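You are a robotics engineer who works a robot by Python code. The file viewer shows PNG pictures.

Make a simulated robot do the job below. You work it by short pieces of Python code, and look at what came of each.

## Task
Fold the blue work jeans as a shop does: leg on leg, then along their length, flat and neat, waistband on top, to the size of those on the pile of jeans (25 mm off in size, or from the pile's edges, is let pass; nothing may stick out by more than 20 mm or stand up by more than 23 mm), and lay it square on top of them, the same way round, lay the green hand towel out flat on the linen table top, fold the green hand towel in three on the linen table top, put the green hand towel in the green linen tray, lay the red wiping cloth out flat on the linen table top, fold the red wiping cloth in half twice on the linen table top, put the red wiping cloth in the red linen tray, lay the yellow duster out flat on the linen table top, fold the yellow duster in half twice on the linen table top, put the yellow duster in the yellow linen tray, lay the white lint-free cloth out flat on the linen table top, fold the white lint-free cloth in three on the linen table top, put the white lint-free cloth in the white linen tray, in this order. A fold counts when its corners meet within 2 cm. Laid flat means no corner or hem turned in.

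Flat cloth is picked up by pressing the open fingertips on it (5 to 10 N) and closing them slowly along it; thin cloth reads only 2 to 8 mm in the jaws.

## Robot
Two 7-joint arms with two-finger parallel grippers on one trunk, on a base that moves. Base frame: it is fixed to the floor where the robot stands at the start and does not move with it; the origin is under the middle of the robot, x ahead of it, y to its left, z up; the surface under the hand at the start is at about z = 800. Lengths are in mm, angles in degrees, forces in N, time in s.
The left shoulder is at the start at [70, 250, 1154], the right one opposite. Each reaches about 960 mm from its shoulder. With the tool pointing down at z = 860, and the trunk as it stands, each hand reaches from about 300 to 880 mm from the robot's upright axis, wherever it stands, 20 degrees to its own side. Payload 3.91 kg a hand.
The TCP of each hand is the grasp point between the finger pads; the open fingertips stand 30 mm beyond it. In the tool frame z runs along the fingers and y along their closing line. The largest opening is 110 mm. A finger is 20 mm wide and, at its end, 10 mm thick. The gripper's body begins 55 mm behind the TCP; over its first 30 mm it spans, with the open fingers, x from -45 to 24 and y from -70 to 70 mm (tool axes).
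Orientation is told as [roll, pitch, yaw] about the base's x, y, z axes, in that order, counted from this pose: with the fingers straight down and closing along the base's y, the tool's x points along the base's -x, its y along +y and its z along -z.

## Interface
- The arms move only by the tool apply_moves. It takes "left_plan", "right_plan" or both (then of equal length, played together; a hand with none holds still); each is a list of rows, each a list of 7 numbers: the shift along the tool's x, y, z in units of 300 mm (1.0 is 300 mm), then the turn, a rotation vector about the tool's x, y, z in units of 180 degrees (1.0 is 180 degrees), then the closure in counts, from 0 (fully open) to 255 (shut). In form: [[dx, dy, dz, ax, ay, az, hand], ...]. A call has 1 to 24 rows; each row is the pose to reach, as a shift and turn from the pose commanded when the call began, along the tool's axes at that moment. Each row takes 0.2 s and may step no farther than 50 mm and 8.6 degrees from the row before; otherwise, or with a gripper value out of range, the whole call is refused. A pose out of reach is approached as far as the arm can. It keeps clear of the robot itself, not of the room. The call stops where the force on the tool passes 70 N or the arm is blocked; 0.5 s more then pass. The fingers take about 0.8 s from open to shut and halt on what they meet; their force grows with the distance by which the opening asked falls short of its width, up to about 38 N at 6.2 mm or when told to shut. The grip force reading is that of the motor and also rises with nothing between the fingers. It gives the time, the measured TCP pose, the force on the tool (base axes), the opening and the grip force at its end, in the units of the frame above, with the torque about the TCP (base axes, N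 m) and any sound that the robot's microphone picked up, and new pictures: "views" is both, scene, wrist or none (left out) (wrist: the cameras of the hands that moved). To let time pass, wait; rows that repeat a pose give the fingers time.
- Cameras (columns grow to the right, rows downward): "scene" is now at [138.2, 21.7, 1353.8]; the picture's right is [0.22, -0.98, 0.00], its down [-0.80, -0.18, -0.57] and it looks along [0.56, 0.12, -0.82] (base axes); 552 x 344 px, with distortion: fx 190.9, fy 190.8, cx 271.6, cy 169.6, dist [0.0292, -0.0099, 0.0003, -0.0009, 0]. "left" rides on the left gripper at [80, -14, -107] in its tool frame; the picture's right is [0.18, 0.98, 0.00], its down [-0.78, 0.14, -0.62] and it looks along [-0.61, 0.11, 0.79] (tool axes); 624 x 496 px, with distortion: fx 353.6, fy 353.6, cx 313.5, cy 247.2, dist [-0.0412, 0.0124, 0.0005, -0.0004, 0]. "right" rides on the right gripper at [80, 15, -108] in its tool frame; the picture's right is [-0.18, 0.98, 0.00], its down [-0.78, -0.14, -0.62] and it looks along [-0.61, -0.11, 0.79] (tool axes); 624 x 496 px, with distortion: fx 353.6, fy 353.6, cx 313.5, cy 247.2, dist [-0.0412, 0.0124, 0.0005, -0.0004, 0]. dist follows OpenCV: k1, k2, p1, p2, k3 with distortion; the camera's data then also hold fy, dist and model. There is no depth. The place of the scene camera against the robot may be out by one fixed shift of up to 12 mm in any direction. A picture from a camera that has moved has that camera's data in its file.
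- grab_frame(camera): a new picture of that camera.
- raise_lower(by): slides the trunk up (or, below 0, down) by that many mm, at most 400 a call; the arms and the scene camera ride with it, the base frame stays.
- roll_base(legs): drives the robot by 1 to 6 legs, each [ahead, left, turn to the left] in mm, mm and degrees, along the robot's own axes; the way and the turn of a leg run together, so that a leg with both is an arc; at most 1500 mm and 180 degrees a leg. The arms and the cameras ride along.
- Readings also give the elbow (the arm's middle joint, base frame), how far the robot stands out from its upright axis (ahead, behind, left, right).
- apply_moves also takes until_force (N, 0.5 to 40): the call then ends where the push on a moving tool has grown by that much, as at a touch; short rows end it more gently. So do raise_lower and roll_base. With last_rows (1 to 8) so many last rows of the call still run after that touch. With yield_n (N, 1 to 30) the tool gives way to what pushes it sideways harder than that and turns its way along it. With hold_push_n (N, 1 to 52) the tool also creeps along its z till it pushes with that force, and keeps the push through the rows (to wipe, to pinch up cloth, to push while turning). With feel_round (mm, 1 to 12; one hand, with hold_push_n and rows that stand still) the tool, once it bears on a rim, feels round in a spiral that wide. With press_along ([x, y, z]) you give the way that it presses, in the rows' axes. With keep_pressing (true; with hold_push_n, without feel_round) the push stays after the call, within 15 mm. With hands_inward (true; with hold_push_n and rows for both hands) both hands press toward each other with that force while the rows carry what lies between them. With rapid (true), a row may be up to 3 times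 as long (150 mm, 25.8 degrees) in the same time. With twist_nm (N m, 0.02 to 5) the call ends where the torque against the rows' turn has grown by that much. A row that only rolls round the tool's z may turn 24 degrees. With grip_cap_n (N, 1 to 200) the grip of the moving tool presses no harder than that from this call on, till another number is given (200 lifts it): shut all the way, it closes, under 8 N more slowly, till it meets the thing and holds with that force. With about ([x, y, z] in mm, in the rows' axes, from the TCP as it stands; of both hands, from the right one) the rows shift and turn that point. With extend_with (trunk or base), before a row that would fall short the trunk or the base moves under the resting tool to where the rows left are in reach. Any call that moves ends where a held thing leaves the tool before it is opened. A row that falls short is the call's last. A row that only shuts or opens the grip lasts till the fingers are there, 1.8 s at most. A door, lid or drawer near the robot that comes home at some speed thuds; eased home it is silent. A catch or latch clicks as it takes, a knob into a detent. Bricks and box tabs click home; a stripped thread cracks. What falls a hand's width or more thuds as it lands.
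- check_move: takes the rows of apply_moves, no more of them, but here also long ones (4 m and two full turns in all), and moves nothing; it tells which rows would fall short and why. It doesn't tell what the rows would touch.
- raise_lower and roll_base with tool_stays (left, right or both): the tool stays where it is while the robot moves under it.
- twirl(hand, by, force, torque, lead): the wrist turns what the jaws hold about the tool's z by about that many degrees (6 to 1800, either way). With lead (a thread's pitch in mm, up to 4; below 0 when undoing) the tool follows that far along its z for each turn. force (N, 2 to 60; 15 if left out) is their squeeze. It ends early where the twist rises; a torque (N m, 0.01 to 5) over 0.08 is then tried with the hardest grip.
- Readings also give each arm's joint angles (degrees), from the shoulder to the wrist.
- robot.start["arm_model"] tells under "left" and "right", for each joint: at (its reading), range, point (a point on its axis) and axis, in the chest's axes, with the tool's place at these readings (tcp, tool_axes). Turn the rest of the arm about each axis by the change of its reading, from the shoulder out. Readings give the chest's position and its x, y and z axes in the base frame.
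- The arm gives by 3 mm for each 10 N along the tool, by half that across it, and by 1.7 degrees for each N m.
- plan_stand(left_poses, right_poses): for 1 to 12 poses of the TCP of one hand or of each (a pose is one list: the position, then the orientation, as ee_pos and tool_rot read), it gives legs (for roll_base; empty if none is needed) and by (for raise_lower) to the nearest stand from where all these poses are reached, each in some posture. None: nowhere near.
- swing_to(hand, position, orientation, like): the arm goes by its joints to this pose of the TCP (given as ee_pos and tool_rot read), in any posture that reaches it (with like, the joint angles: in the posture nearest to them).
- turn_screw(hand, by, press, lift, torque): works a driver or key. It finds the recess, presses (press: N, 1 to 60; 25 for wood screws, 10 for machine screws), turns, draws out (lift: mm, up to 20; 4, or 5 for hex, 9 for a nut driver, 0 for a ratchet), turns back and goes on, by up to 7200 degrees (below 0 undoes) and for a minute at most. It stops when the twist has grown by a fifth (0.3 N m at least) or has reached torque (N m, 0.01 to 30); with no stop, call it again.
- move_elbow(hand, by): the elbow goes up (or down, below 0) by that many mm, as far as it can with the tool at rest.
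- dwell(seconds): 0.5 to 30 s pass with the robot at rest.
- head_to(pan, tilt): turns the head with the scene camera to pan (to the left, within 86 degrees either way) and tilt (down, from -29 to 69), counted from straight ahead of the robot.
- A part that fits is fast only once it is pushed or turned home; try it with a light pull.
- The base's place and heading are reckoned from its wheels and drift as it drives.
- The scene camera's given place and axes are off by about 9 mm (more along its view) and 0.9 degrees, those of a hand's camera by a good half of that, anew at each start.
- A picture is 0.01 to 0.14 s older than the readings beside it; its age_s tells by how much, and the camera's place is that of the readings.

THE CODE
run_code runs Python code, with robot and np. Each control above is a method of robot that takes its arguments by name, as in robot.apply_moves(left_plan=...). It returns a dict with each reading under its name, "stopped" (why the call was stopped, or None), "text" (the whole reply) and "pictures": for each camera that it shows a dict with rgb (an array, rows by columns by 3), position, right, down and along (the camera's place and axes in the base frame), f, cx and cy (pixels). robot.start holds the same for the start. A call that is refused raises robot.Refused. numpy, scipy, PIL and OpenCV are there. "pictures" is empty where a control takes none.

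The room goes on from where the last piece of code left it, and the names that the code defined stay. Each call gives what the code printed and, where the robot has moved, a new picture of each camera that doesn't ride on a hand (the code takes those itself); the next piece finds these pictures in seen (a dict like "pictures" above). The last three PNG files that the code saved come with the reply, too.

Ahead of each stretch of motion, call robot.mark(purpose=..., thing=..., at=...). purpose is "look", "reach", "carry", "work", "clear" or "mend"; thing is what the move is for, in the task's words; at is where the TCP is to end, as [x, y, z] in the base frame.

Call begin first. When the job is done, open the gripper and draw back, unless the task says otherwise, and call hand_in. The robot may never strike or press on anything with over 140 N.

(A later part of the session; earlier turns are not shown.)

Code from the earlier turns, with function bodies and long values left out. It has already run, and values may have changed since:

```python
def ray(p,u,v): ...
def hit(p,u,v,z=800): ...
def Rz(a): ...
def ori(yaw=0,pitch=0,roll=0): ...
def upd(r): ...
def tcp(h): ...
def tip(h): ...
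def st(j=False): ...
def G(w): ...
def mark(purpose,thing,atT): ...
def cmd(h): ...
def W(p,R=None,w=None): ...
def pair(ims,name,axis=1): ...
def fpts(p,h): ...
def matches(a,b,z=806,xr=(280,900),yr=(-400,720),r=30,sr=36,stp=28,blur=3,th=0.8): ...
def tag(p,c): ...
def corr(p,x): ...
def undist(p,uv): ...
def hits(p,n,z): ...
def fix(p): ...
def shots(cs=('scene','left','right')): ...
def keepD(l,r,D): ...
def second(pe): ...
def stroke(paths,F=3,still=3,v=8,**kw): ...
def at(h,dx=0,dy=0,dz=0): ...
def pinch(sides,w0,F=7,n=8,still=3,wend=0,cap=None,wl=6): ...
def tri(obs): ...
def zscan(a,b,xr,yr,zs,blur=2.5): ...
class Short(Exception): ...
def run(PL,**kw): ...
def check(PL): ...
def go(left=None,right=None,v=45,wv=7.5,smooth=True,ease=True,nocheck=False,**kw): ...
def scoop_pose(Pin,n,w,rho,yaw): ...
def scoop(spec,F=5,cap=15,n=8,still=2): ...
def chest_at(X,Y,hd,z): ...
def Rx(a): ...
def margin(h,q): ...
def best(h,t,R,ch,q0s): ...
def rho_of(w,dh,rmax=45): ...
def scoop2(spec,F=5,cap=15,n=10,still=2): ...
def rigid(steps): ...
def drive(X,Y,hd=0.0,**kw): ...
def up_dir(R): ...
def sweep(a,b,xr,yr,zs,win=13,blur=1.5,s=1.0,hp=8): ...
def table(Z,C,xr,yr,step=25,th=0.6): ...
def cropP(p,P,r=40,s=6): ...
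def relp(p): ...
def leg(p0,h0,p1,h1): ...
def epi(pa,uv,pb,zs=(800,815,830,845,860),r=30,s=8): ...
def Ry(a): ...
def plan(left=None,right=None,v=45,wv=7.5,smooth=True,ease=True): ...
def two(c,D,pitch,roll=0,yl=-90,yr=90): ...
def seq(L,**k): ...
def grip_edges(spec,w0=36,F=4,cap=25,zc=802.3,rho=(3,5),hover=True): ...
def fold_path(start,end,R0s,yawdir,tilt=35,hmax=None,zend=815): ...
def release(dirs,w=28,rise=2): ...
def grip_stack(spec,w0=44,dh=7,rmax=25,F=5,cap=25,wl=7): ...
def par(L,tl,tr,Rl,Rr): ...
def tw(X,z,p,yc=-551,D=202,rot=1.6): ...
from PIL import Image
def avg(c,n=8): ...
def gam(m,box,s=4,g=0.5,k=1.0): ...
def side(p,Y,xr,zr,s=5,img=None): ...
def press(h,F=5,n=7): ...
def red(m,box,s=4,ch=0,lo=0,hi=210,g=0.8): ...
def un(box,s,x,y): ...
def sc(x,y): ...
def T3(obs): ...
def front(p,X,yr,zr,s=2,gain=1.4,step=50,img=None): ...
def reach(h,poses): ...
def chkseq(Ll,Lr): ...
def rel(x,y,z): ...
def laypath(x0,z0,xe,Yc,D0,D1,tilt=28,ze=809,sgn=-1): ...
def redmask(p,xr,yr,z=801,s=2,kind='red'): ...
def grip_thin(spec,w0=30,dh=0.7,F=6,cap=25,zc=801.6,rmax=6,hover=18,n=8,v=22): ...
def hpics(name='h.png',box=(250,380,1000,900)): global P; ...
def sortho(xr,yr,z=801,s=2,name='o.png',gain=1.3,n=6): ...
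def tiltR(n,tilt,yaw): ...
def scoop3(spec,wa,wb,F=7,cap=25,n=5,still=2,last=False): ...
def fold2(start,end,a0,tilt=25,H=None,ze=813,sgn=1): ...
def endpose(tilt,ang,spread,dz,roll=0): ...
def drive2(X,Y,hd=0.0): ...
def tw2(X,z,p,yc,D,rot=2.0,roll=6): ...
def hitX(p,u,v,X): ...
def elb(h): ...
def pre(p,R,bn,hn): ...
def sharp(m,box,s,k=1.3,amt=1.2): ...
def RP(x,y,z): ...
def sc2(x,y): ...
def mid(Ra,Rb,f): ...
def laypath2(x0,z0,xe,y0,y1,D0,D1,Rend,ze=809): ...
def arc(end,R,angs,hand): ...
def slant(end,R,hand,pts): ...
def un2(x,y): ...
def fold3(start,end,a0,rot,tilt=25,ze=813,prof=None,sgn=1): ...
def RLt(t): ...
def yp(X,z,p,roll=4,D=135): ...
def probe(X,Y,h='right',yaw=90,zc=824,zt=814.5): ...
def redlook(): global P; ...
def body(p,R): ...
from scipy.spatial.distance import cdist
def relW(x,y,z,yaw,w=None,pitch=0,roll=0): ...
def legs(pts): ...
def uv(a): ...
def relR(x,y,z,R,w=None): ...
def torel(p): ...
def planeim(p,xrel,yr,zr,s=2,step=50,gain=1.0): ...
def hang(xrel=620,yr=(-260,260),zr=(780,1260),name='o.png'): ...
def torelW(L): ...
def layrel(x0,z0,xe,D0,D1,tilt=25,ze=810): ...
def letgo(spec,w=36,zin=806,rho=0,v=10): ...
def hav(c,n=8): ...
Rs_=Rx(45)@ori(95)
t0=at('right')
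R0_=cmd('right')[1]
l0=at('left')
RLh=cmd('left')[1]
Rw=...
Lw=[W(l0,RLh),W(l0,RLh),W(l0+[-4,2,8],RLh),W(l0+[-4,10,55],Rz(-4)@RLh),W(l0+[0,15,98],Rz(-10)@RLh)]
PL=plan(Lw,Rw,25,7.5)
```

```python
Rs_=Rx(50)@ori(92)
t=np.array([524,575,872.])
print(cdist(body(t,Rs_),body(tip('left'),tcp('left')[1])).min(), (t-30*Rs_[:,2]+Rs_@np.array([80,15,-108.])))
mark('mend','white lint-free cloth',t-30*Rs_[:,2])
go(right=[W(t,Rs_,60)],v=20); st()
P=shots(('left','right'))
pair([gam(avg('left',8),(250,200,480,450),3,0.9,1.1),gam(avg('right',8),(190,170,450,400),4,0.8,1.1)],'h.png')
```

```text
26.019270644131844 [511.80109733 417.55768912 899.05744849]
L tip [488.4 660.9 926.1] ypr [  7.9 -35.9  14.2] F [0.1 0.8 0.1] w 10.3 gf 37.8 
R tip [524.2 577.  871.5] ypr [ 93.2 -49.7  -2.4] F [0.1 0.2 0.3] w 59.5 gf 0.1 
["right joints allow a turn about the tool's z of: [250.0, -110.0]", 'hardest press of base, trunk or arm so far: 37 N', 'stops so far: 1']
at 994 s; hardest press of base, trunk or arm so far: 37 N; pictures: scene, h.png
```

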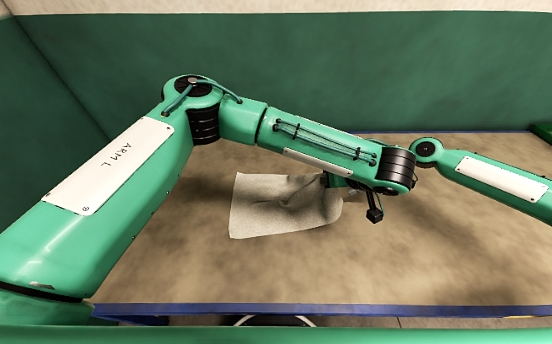

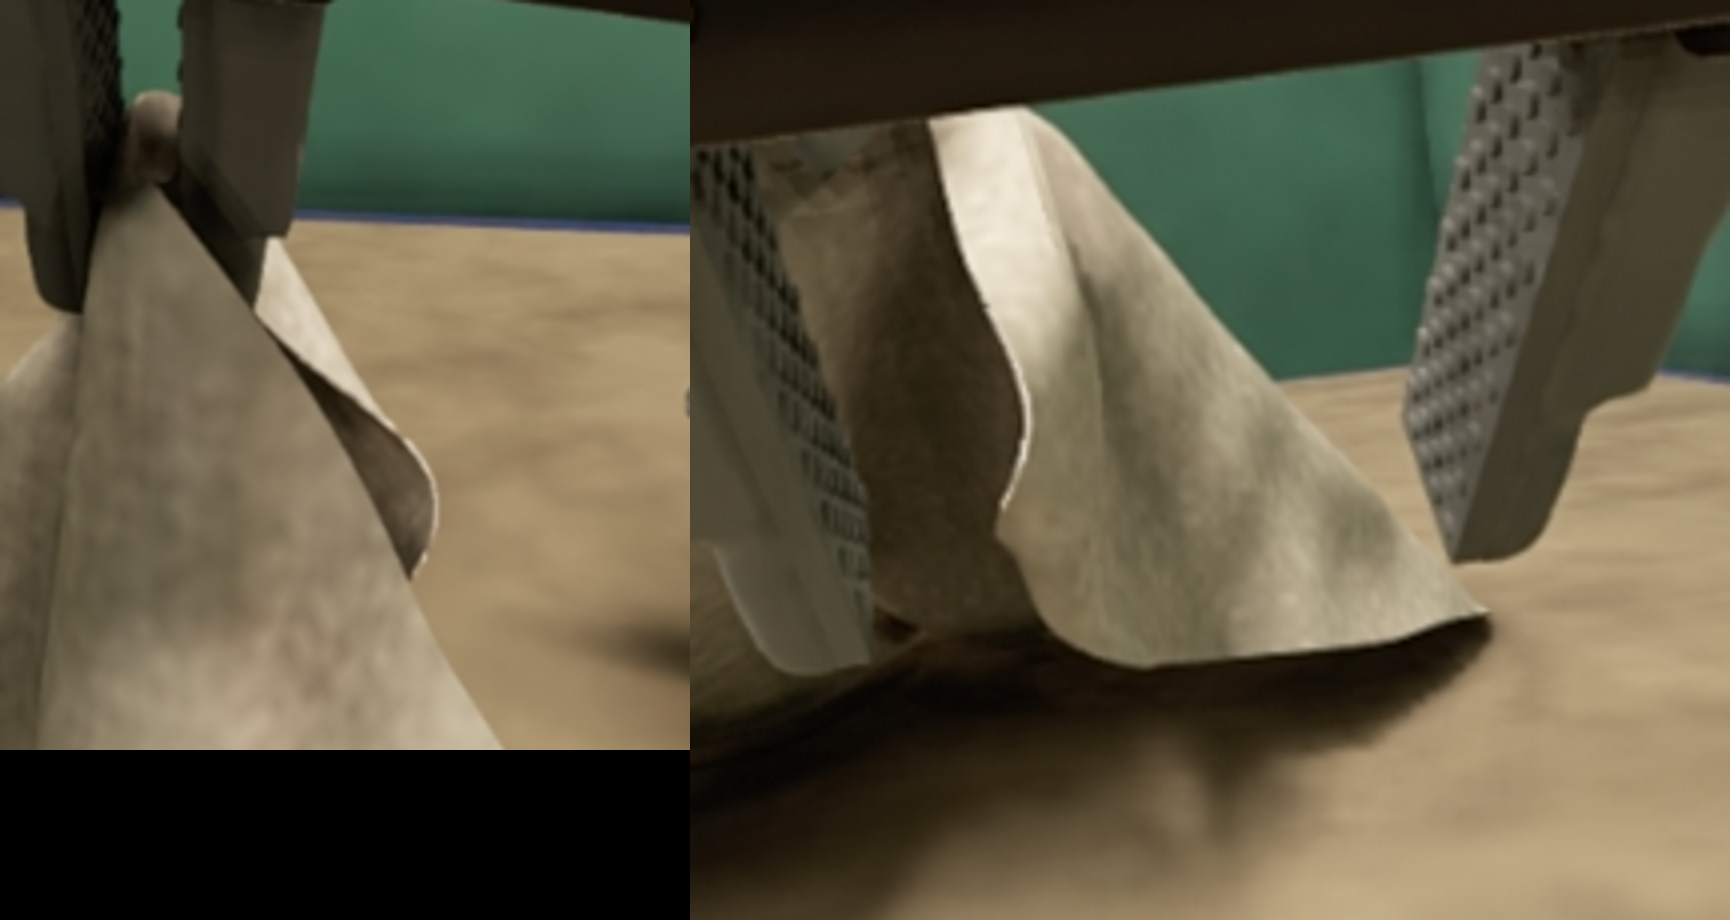

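```python
bl=(250,200); br=(190,170)
def dens(pts,n=200):
    pts=np.array(pts,float); s=np.r_[0,np.cumsum(np.linalg.norm(np.diff(pts,axis=0),axis=1))]; t=np.linspace(0,s[-1],n)
    return np.stack([np.interp(t,s,pts[:,k]) for k in (0,1)],1)
Lc=dens([(258,316),(300,350),(350,385),(400,430),(425,462),(437,495),(433,540),(415,577)])
for xy in [(935,125),(955,220),(985,305),(1015,365),(1029,415),(1018,475),(1000,520)]:
    best=None
    for q in Lc:
        X,e=T3([(P['left'],*un(bl,3,*q)),(P['right'],*un(br,4,xy[0]-690,xy[1]))]); er=np.abs(e).sum()
        if best is None or er<best[0]: best=(er,X,q)
    print(xy,round(best[0],2),best[1],np.round(best[2]))
pr=P['right']
for xy in [(1040,610),(1100,652),(1150,665),(1300,650),(1490,615)]:
    dd=ray(pr,*un(br,4,xy[0]-690,xy[1])); print(xy,[np.round(pr['position']+dd*(Y-pr['position'][1])/dd[1]) for Y in (640,660,690)],np.round(hit(pr,*un(br,4,xy[0]-690,xy[1]),802)))
```

```text
(935, 125) 20.9 [501.3 648.2 917.7] [258. 316.]
(955, 220) 0.0 [504.8 645.6 907. ] [289. 341.]
(985, 305) 0.1 [508.5 631.3 893.8] [382. 413.]
(1015, 365) 0.2 [511.9 625.8 885.1] [420. 455.]
(1029, 415) 0.0 [513.  623.6 878.1] [435. 490.]
(1018, 475) 0.3 [510.5 623.6 870. ] [433. 540.]
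(1000, 520) 1.1 [507.4 626.1 863.8] [415. 577.]
(1040, 610) [array([511., 640., 847.]), array([510., 660., 842.]), array([509., 690., 835.])] [505. 827. 802.]
(1100, 652) [array([519., 640., 839.]), array([519., 660., 834.]), array([520., 690., 825.])] [520. 775. 802.]
(1150, 665) [array([526., 640., 836.]), array([527., 660., 830.]), array([529., 690., 822.])] [532. 758. 802.]
(1300, 650) [array([550., 640., 835.]), array([553., 660., 830.]), array([557., 690., 821.])] [567. 754. 802.]
(1490, 615) [array([580., 640., 837.]), array([586., 660., 831.]), array([595., 690., 822.])] [616. 761. 802.]
at 994 s; hardest press of base, trunk or arm so far: 37 N; pictures: none, as the robot has not moved
```

```python
Rs_=Rz(-14)@Rx(50)@ori(90); zv=Rs_[:,2]; print(zv,Rs_[:,1])
tf=np.array([519,679,857.])
for back in (0,30,60,75,90):
    t=tf-back*zv; print(back,np.round(t),round(cdist(body(t,Rs_),body(tip('left'),tcp('left')[1])).min(),1))
lc=P['left']['position']; print(lc,[round(cdist(body(tf-b*zv,Rs_),lc[None]).min()) for b in (0,40,75)])
print(chkseq(None,[W(tf-75*zv,Rs_),W(tf,Rs_),W(tf+[5,-8,-25],Rs_)]))
```

```text
[ 0.18532292  0.74328965 -0.64278761] [-9.70295726e-01  2.41921896e-01  1.70096036e-16]
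0 [519. 679. 857.] 2.0
30 [513. 657. 876.] 1.3
60 [508. 634. 896.] 1.1
75 [505. 623. 905.] 1.2
90 [502. 612. 915.] 0.9
[351.21811591 588.27401206 981.75365222] [75, 69, 69]
every row is in reach
at 994 s; hardest press of base, trunk or arm so far: 37 N; pictures: scene
```

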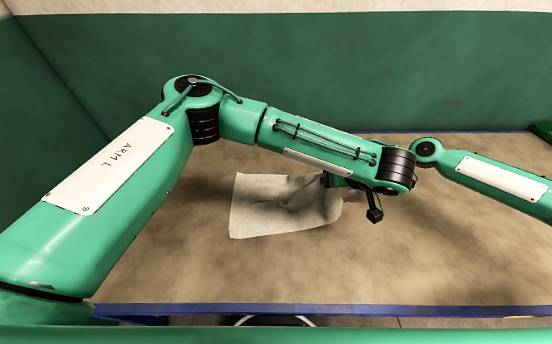

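```python
tl=tip('left')
for lean,roll in [(36,-15),(25,-20),(20,-30),(10,-25),(10,-35)]:
    RL=Rz(8)@Ry(-lean)@Rx(roll)@ori(0)
    for yw,ln in [(-14,50),(-8,54)]:
        Rs_=Rz(yw)@Rx(ln)@ori(90); zv=Rs_[:,2]
        print(lean,roll,yw,ln,[round(cdist(body(tf-b*zv,Rs_),body(tl,RL)).min()) for b in (0,30,60,80)],end=' ')
    print(chkseq([W(tl,RL)],None)[:80])
```

```text
36 -15 -14 50 [3, 4, 2, 2] 36 -15 -8 54 [7, 20, 20, 23] every row is in reach
25 -20 -14 50 [5, 15, 15, 15] 25 -20 -8 54 [9, 32, 32, 33] every row is in reach
20 -30 -14 50 [5, 26, 26, 26] 20 -30 -8 54 [12, 35, 35, 35] every row is in reach
10 -25 -14 50 [1, 26, 26, 26] 10 -25 -8 54 [10, 33, 33, 35] every row is in reach
10 -35 -14 50 [5, 28, 28, 28] 10 -35 -8 54 [11, 36, 36, 37] every row is in reach
at 994 s; hardest press of base, trunk or arm so far: 37 N; pictures: scene
```

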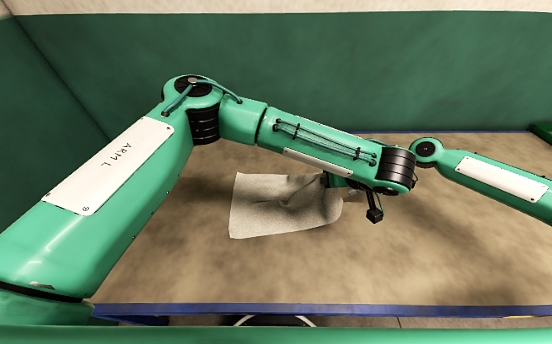

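```python
RL=Rz(8)@Ry(-22)@Rx(-28)@ori(0); Rs_=Rz(-8)@Rx(57)@ori(90); zv=Rs_[:,2]; tf=np.array([517,672,862.])
print([round(cdist(body(tf-b*zv,Rs_),body(tl,RL)).min()) for b in (0,30,60,80)])
Lw=[W(tl,RL)]; Rw=[W(tf-78*zv,Rs_,44)]
PL=plan(Lw,Rw,25,7); print(check(PL),[round(cdist(body(a[0]+30*a[1][:,2],a[1]),body(b[0]+30*b[1][:,2],b[1])).min()) for a,b in zip(PL['left'],PL['right'])])
mark('mend','white lint-free cloth',tf-30*zv)
go(Lw,Rw,v=25,wv=7); st(True); print(elb('right'))
P=shots(('left','right'))
pair([gam(avg('left',8),(200,200,500,496),3,0.9,1.1),gam(avg('right',8),(190,170,450,400),4,0.8,1.1)],'h.png')
```

```text
[22, 36, 36, 40]
every row is in reach [25, 30, 35, 41, 47, 47, 42, 40]
L tip [489.9 661.6 926.2] ypr [  7.8 -22.1 -27.8] F [ 0.2 -0.2 -0.2] w 10.6 gf 37.8 [ 84  13 -92 113  55 -68 105]
R tip [508.5 606.1 904.3] ypr [ 82.  -57.1  -0.2] F [ 0.5 -1.2  0.2] w 43.5 gf 0.1 [ 54  70 -68 114 120 -43 -59]
["left joints allow a turn about the tool's z of: [270.0, -110.0]", "right joints allow a turn about the tool's z of: [260.0, -120.0]", 'hardest press of base, trunk or arm so far: 37 N', 'stops so far: 1']
[ 210.52479722  170.56021609 1066.86569084]
at 997 s; hardest press of base, trunk or arm so far: 37 N; pictures: scene, h.png
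```

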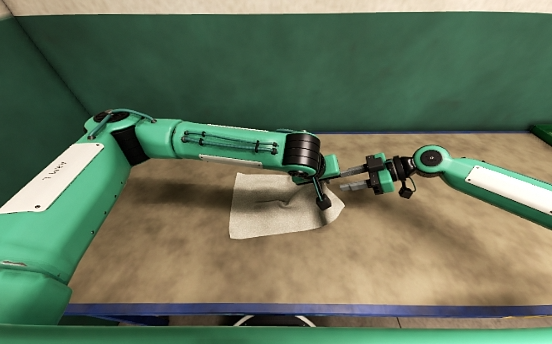

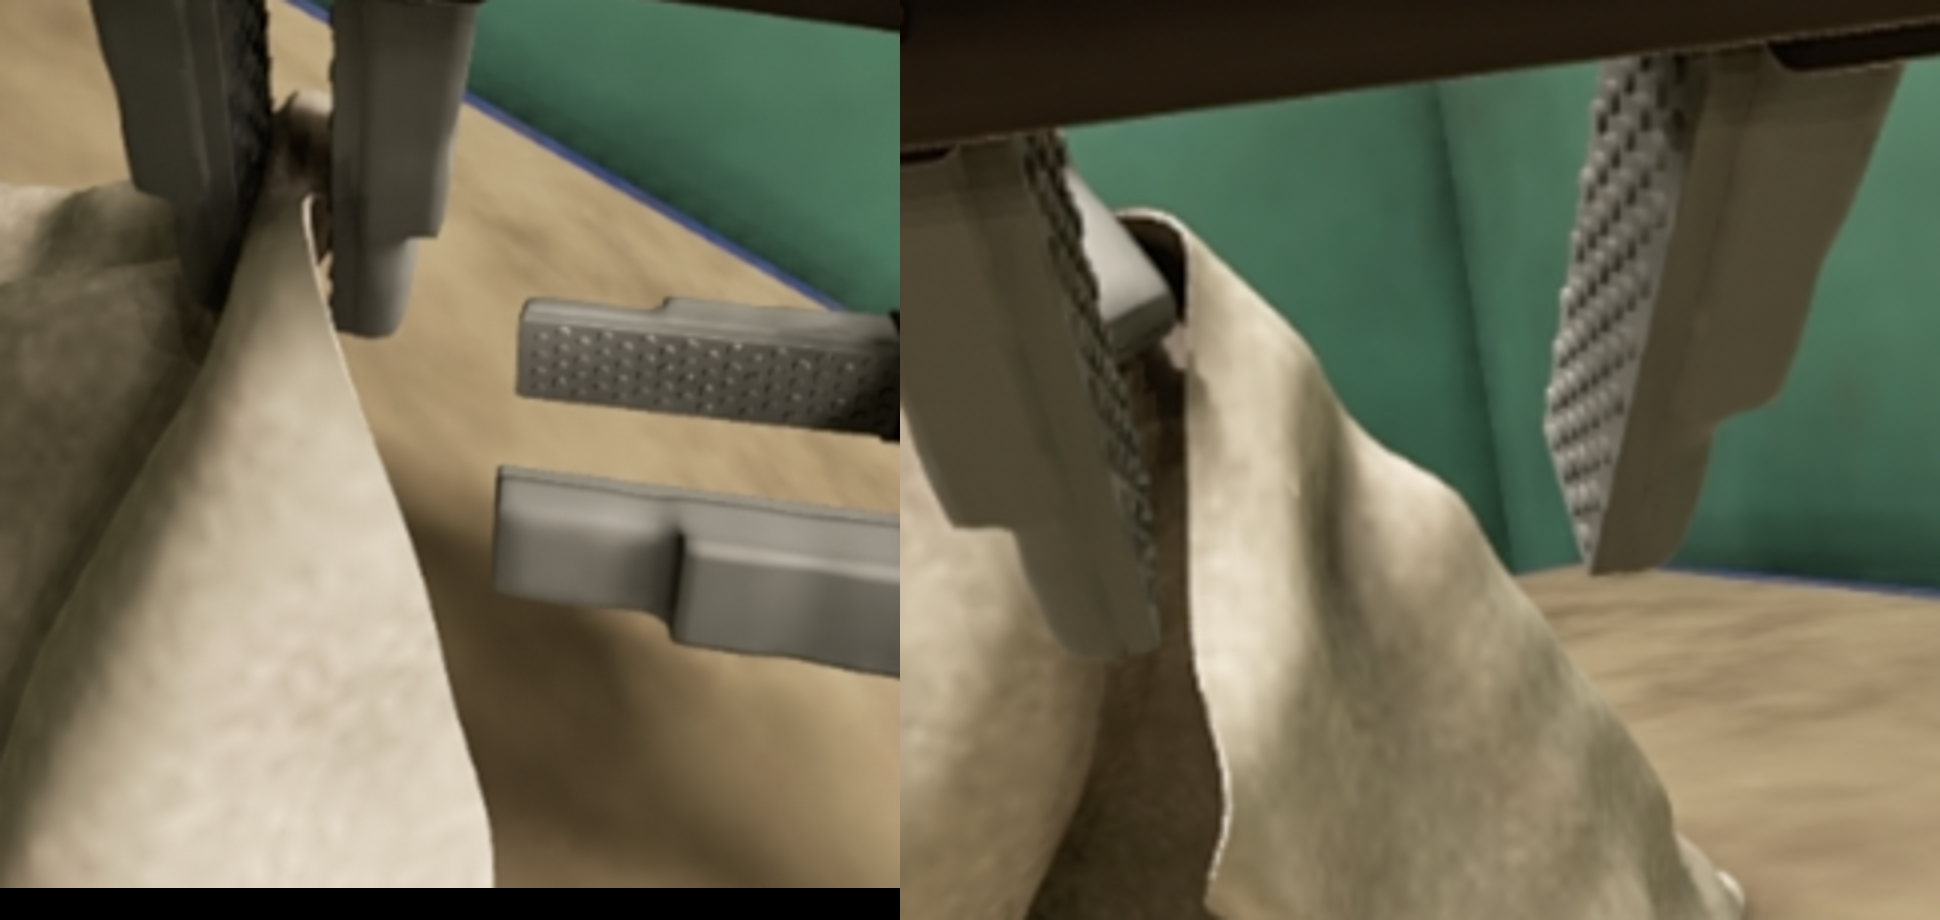

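```python
pr=P['right']; print(pr['position'])
m=avg('right',12); br=(190,300); gam(m,(190,300,450,496),5,0.7,1.3).save('h.png')
for xy in [(1150,210),(1188,250),(1188,450),(1195,680),(1228,800),(1205,905)]:
    dd=ray(pr,*un((190,170),4,xy[0]-900,xy[1])); print(xy,[np.round(pr['position']+dd*(Y-pr['position'][1])/dd[1]) for Y in (645,660,675)])
gam(avg('scene',12),(280,150,380,240),8,0.9,1.0).rotate(180).save('s.png') if False else Image.fromarray(avg('scene',12).astype(np.uint8)).crop((270,150,380,240)).resize((880,720),Image.BICUBIC).save('s.png')
```

```text
[476.83412242 459.17069629 913.92128894]
(1150, 210) [array([495., 645., 948.]), array([496., 660., 950.]), array([497., 675., 953.])]
(1188, 250) [array([499., 645., 942.]), array([501., 660., 944.]), array([502., 675., 946.])]
(1188, 450) [array([495., 645., 916.]), array([497., 660., 916.]), array([498., 675., 916.])]
(1195, 680) [array([492., 645., 886.]), array([493., 660., 884.]), array([494., 675., 882.])]
(1228, 800) [array([494., 645., 871.]), array([495., 660., 867.]), array([497., 675., 864.])]
(1205, 905) [array([489., 645., 858.]), array([490., 660., 854.]), array([491., 675., 849.])]
at 997 s; hardest press of base, trunk or arm so far: 37 N; pictures: h.png, s.png
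```

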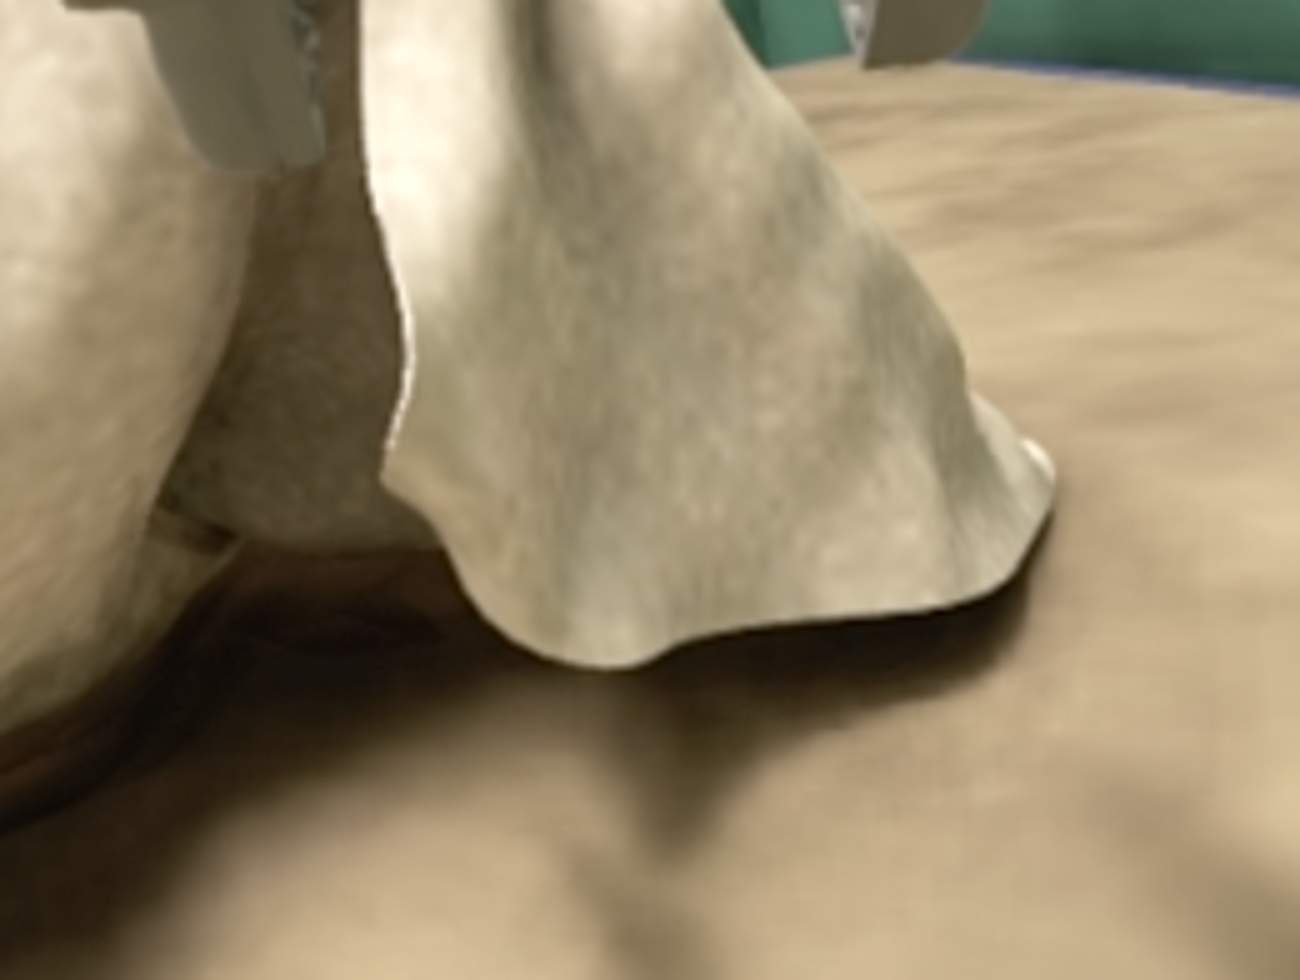

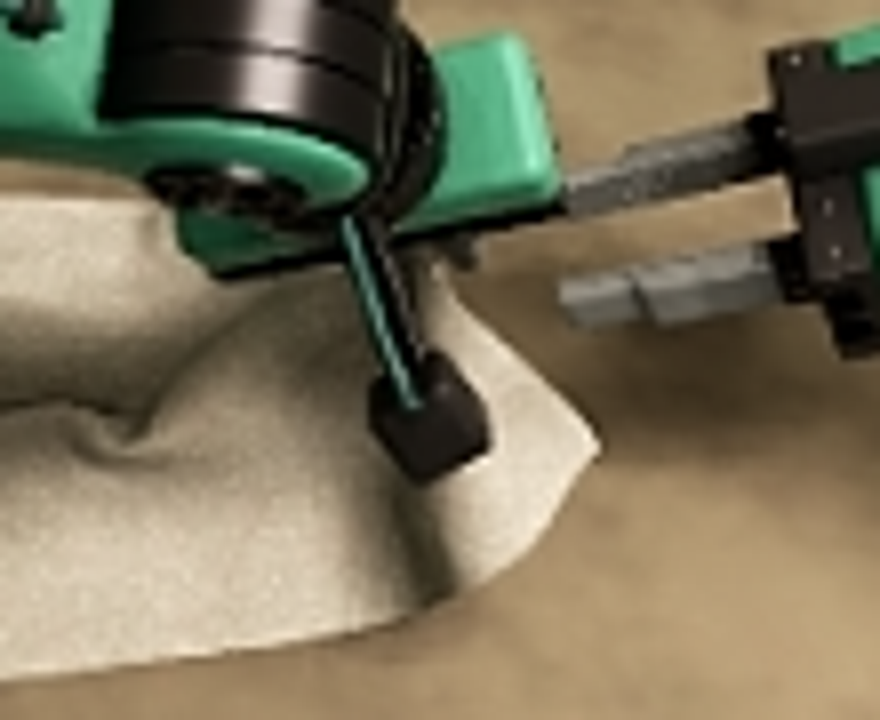

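```python
Rs_=cmd('right')[1]; zv=Rs_[:,2]; yv=Rs_[:,1]; print(yv)
tf=np.array([520,691,874.])
print([round(cdist(body(tf-b*zv,Rs_),body(tip('left'),tcp('left')[1])).min()) for b in (0,15,30,60)])
mark('mend','white lint-free cloth',tf-30*zv)
go(right=[W(tf-62*zv,Rs_,60),W(tf-40*zv,Rs_,60)],v=20); st()
im0=gam(avg('right',8),(130,170,480,480),2,0.8,1.1); q0=shots(('right',))['right']
pair([im0,gam(avg('left',8),(200,150,624,480),2,0.9,1.1)],'h.png')
```

```text
[-0.98985414  0.14207455 -0.00189603]
[11, 19, 19, 19]
L tip [490.  661.6 926.2] ypr [  7.8 -22.1 -27.7] F [0.2 0.1 0.2] w 10.6 gf 38.1 
R tip [514.6 659.1 895.8] ypr [ 81.9 -57.3   0.3] F [ 0.5  0.1 -0.7] w 59.7 gf 0.1 
["right joints allow a turn about the tool's z of: [260.0, -120.0]", 'hardest press of base, trunk or arm so far: 37 N', 'stops so far: 1']
at 999 s; hardest press of base, trunk or arm so far: 37 N; pictures: scene, h.png
```

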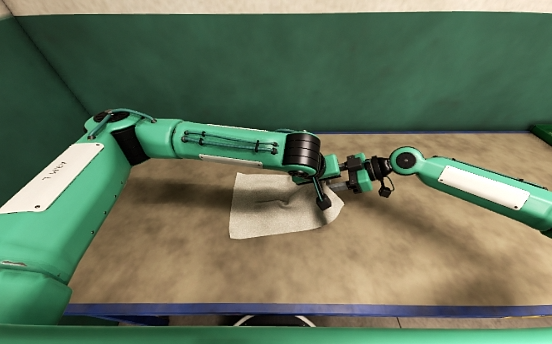

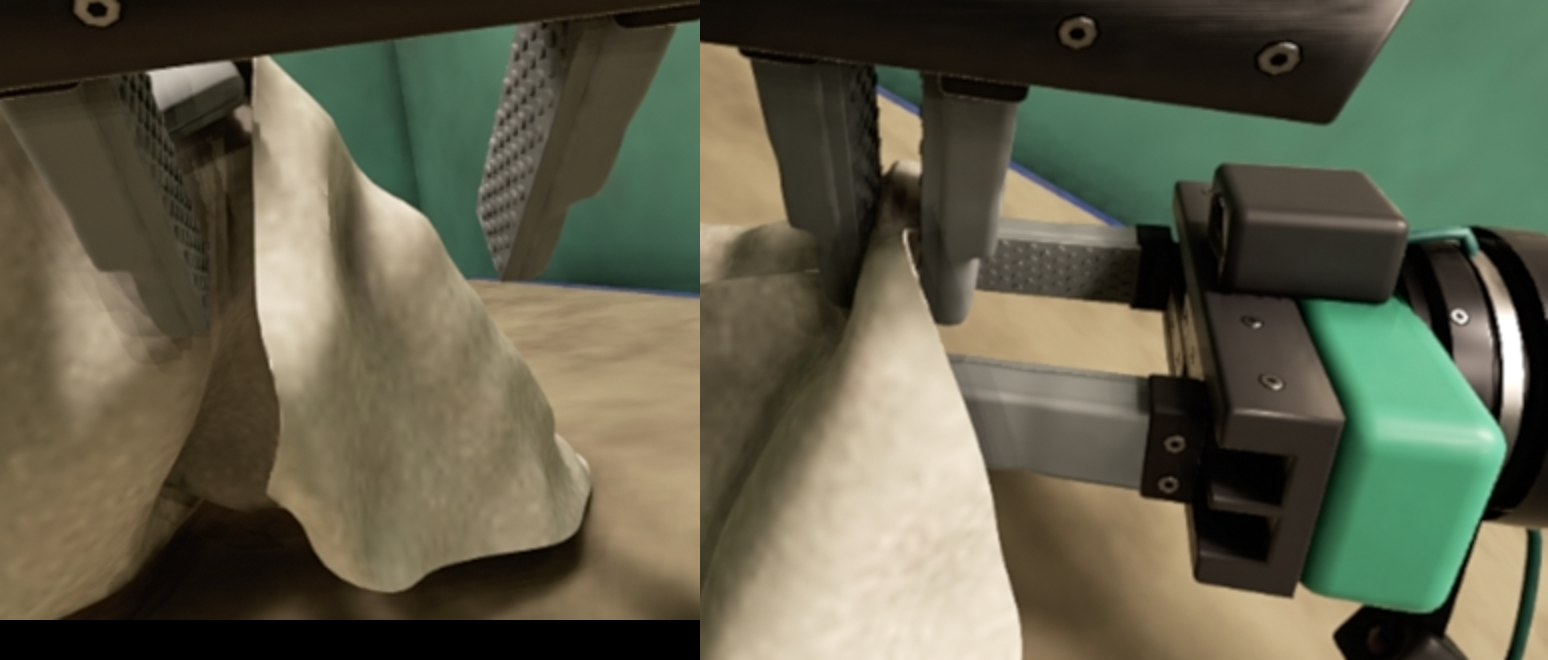

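```python
print(T3([(pr,*un((190,300),5,383,478)),(q0,*un((130,170),2,267,493))]))
print(T3([(pr,*un((190,300),5,610,668)),(q0,*un((130,170),2,395,593))]))
print(T3([(pr,*un((190,300),5,412,345)),(q0,*un((130,170),2,279,425))]))
print(q0['position'])
```

```text
(array([488.6, 625. , 864.3]), [array([-1.3, -0.2]), array([1.9, 0.3])])
(array([507.8, 632.4, 840.1]), [array([-0.9,  0.5]), array([ 1.3, -0.8])])
(array([488.6, 581.2, 885.6]), [array([-1.2, -0.3]), array([2.1, 0.5])])
[483.32523386 510.36895844 904.03175127]
at 999 s; hardest press of base, trunk or arm so far: 37 N; pictures: none, as the robot has not moved
```

```python
t0=at('right'); t1=t0+26*zv+[0,0,-3]
tc=t1+22*yv
print(t1,tc,round(cdist(body(tc,Rs_),body(tip('left'),tcp('left')[1])).min()))
mark('mend','white lint-free cloth',tc-30*zv)
go(right=[W(t1,Rs_,60),W(t1+9*yv,Rs_,38),W(t1+18*yv,Rs_,14),W(tc,Rs_,3)],v=9,ease=False); st()
pair([gam(avg('right',8),(160,170,480,496),3,0.7,1.2),gam(avg('left',8),(200,150,560,480),2,0.9,1.1)],'h.png')
```

```text
[517.71566489 680.73166878 878.67056289] [495.93887372 683.8573089  878.62885017] 12
L tip [489.6 661.6 926.3] ypr [  7.8 -22.  -27.8] F [0.1 0.6 0.1] w 10.6 gf 38.0 
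R tip [495.9 684.1 877.8] ypr [ 81.8 -57.   -0.4] F [-0.3  0.1 -0.8] w 3.0 gf 1.8 
["right joints allow a turn about the tool's z of: [260.0, -130.0]", 'hardest press of base, trunk or arm so far: 37 N', 'stops so far: 1']
at 1002 s; hardest press of base, trunk or arm so far: 37 N; pictures: scene, h.png
```

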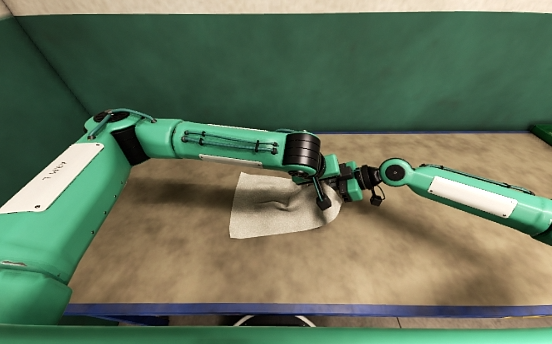

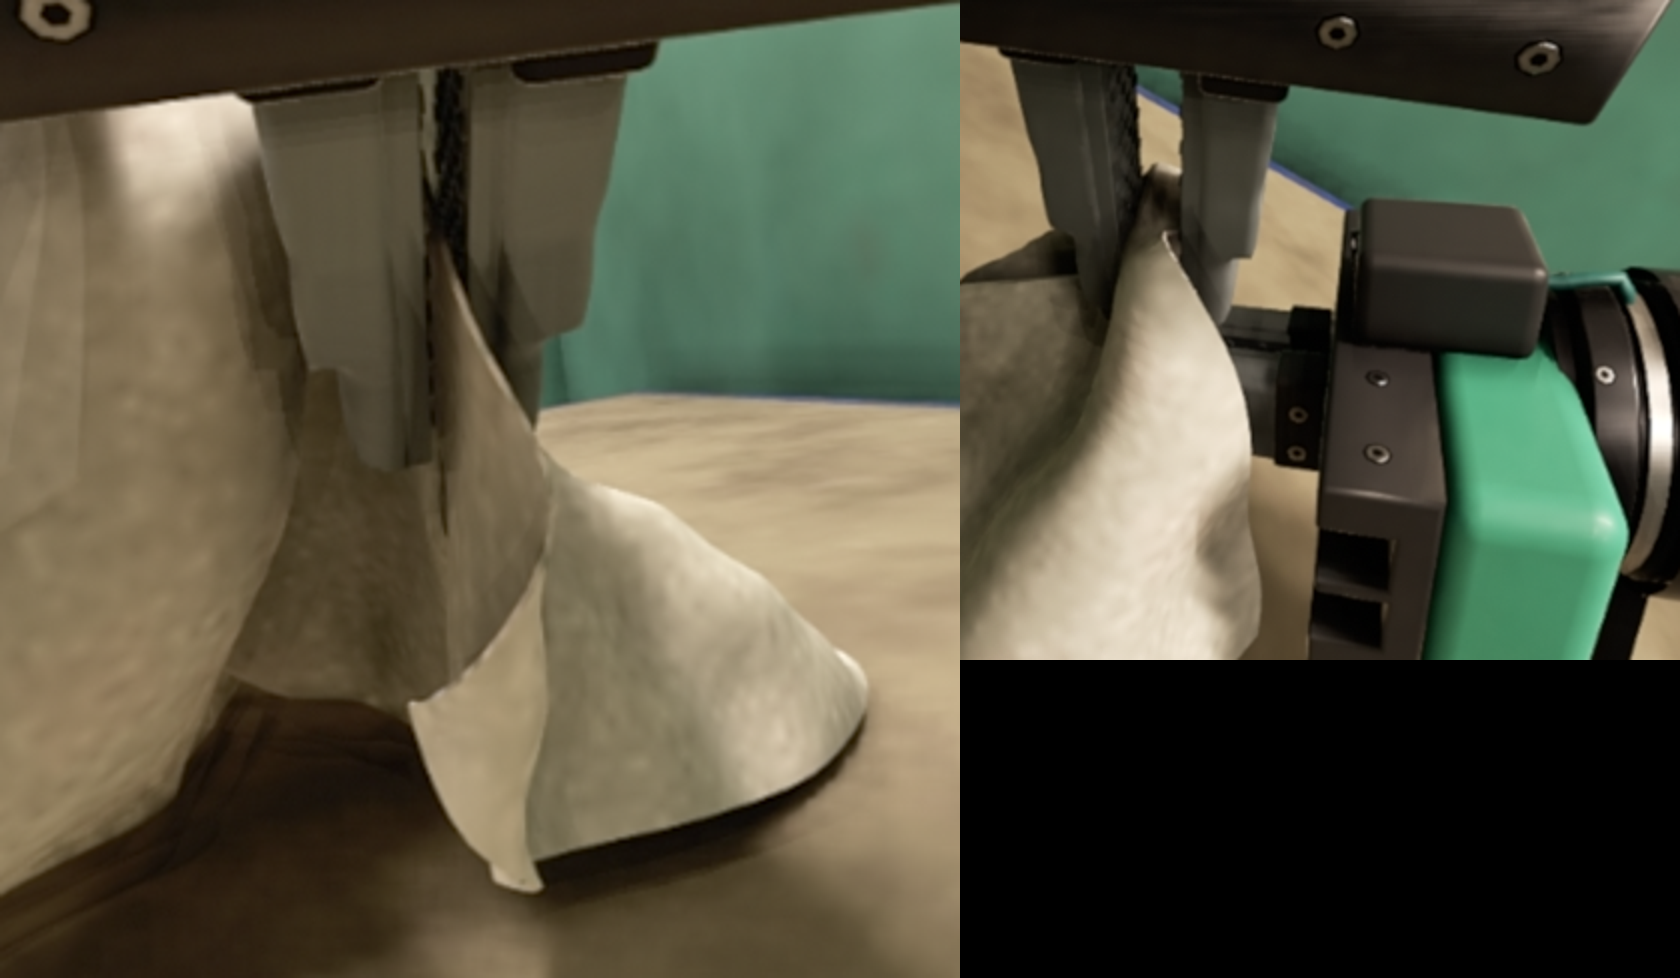

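```python
mark('mend','white lint-free cloth',at('right',2,-12,-30)-30*zv)
go(left=[W(at('left',0,2,12))],right=[W(at('right',1,-6,-17))],v=5,ease=False); st()
pair([gam(avg('right',8),(200,170,440,496),3,0.7,1.2)],'h.png')
```

```text
L tip [488.6 663.3 939.2] ypr [  7.9 -21.9 -28.1] F [ 0.   0.  -0.8] w 10.6 gf 37.3 
R tip [497.6 676.7 861.4] ypr [ 81.9 -57.   -0.5] F [-0.6  0.2  1.2] w 2.7 gf 0.1 
["left joints allow a turn about the tool's z of: [290.0, -110.0]", "right joints allow a turn about the tool's z of: [260.0, -120.0]", 'hardest press of base, trunk or arm so far: 37 N', 'stops so far: 1']
at 1003 s; hardest press of base, trunk or arm so far: 37 N; pictures: scene, h.png
```

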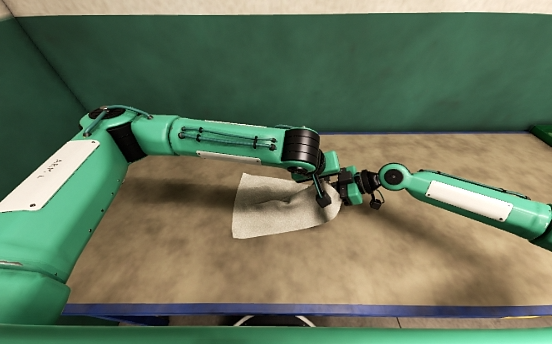

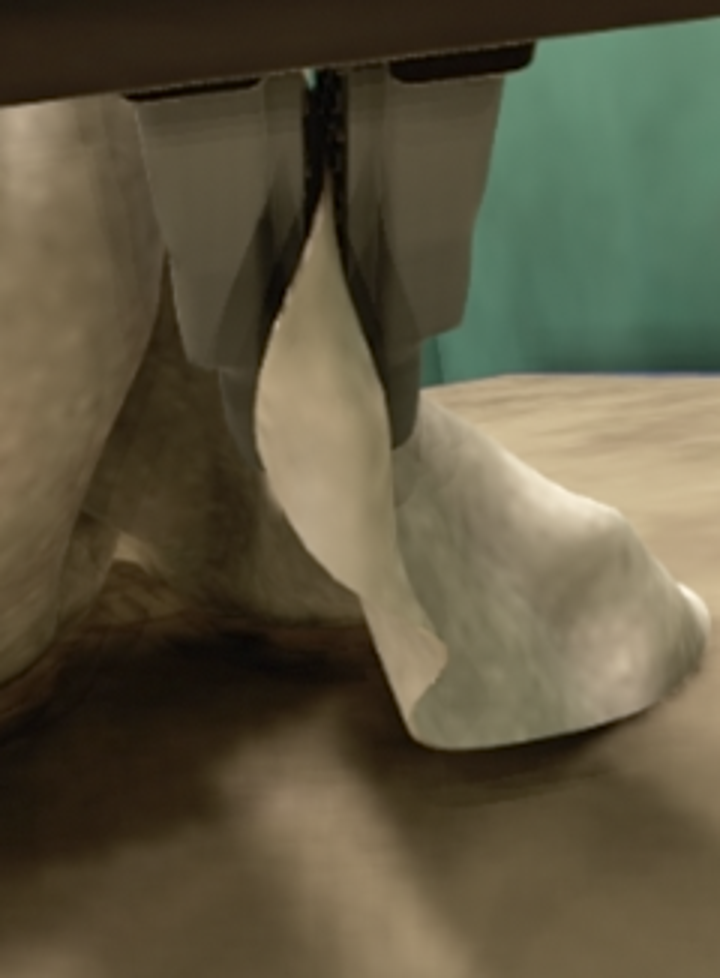

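```python
go(left=[W(at('left',0,3,14))],right=[W(at('right',0,-6,-10))],v=4,ease=False); st()
pair([gam(avg('right',8),(200,170,440,496),3,0.7,1.2)],'h.png')
```

```text
L tip [488.7 666.4 952.4] ypr [  7.9 -22.  -28.2] F [-0.3 -0.8  0. ] w 10.6 gf 38.0 
R tip [498.2 671.  851.9] ypr [ 82.  -57.   -0.6] F [ 0.3 -0.3  0.4] w 2.4 gf 0.0 
["left joints allow a turn about the tool's z of: [310.0, -110.0]", "right joints allow a turn about the tool's z of: [260.0, -120.0]", 'hardest press of base, trunk or arm so far: 37 N', 'stops so far: 1']
at 1005 s; hardest press of base, trunk or arm so far: 37 N; pictures: scene, h.png
```

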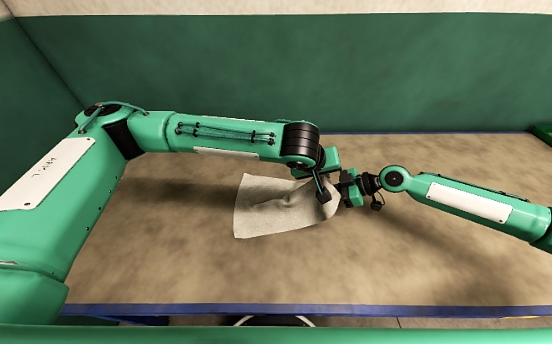

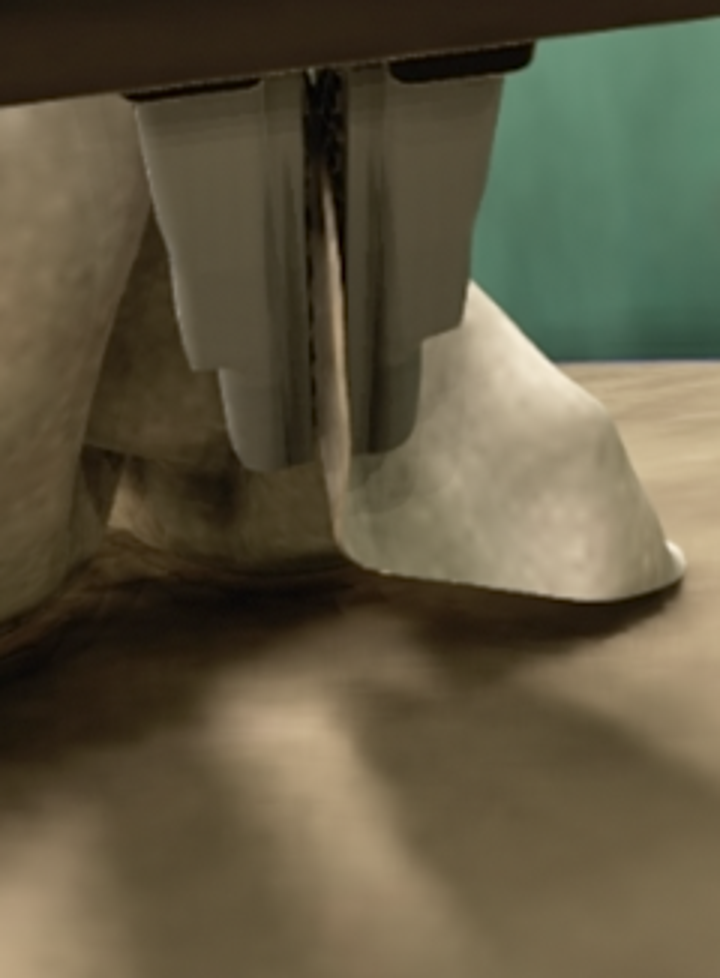

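```python
p_,R_=cmd('right')
r=run({'right':[(p_,R_,255.)]*2},grip_cap_n=200); st(True)
q=sortho((300,750),(540,1080),802,2,'o.png',gain=1.0)
pair([gam(avg('right',8),(200,170,440,496),2,0.7,1.2),gam(avg('left',8),(0,150,624,496),2,0.9,1.1)],'h.png')
```

```text
L tip [488.6 666.5 952. ] ypr [  7.9 -21.9 -28.2] F [-0.9  0.1  0.3] w 10.6 gf 37.7 [ 86  14 -90 114  58 -68 105]
R tip [498.2 671.  851.7] ypr [ 81.9 -56.8  -0.5] F [-0.7  0.6 -0.1] w 1.8 gf 38.0 [ 52  62 -74 115 108 -34 -51]
["right joints allow a turn about the tool's z of: [260.0, -120.0]", 'hardest press of base, trunk or arm so far: 37 N', 'stops so far: 1']
at 1005 s; hardest press of base, trunk or arm so far: 37 N; pictures: scene, o.png, h.png
```

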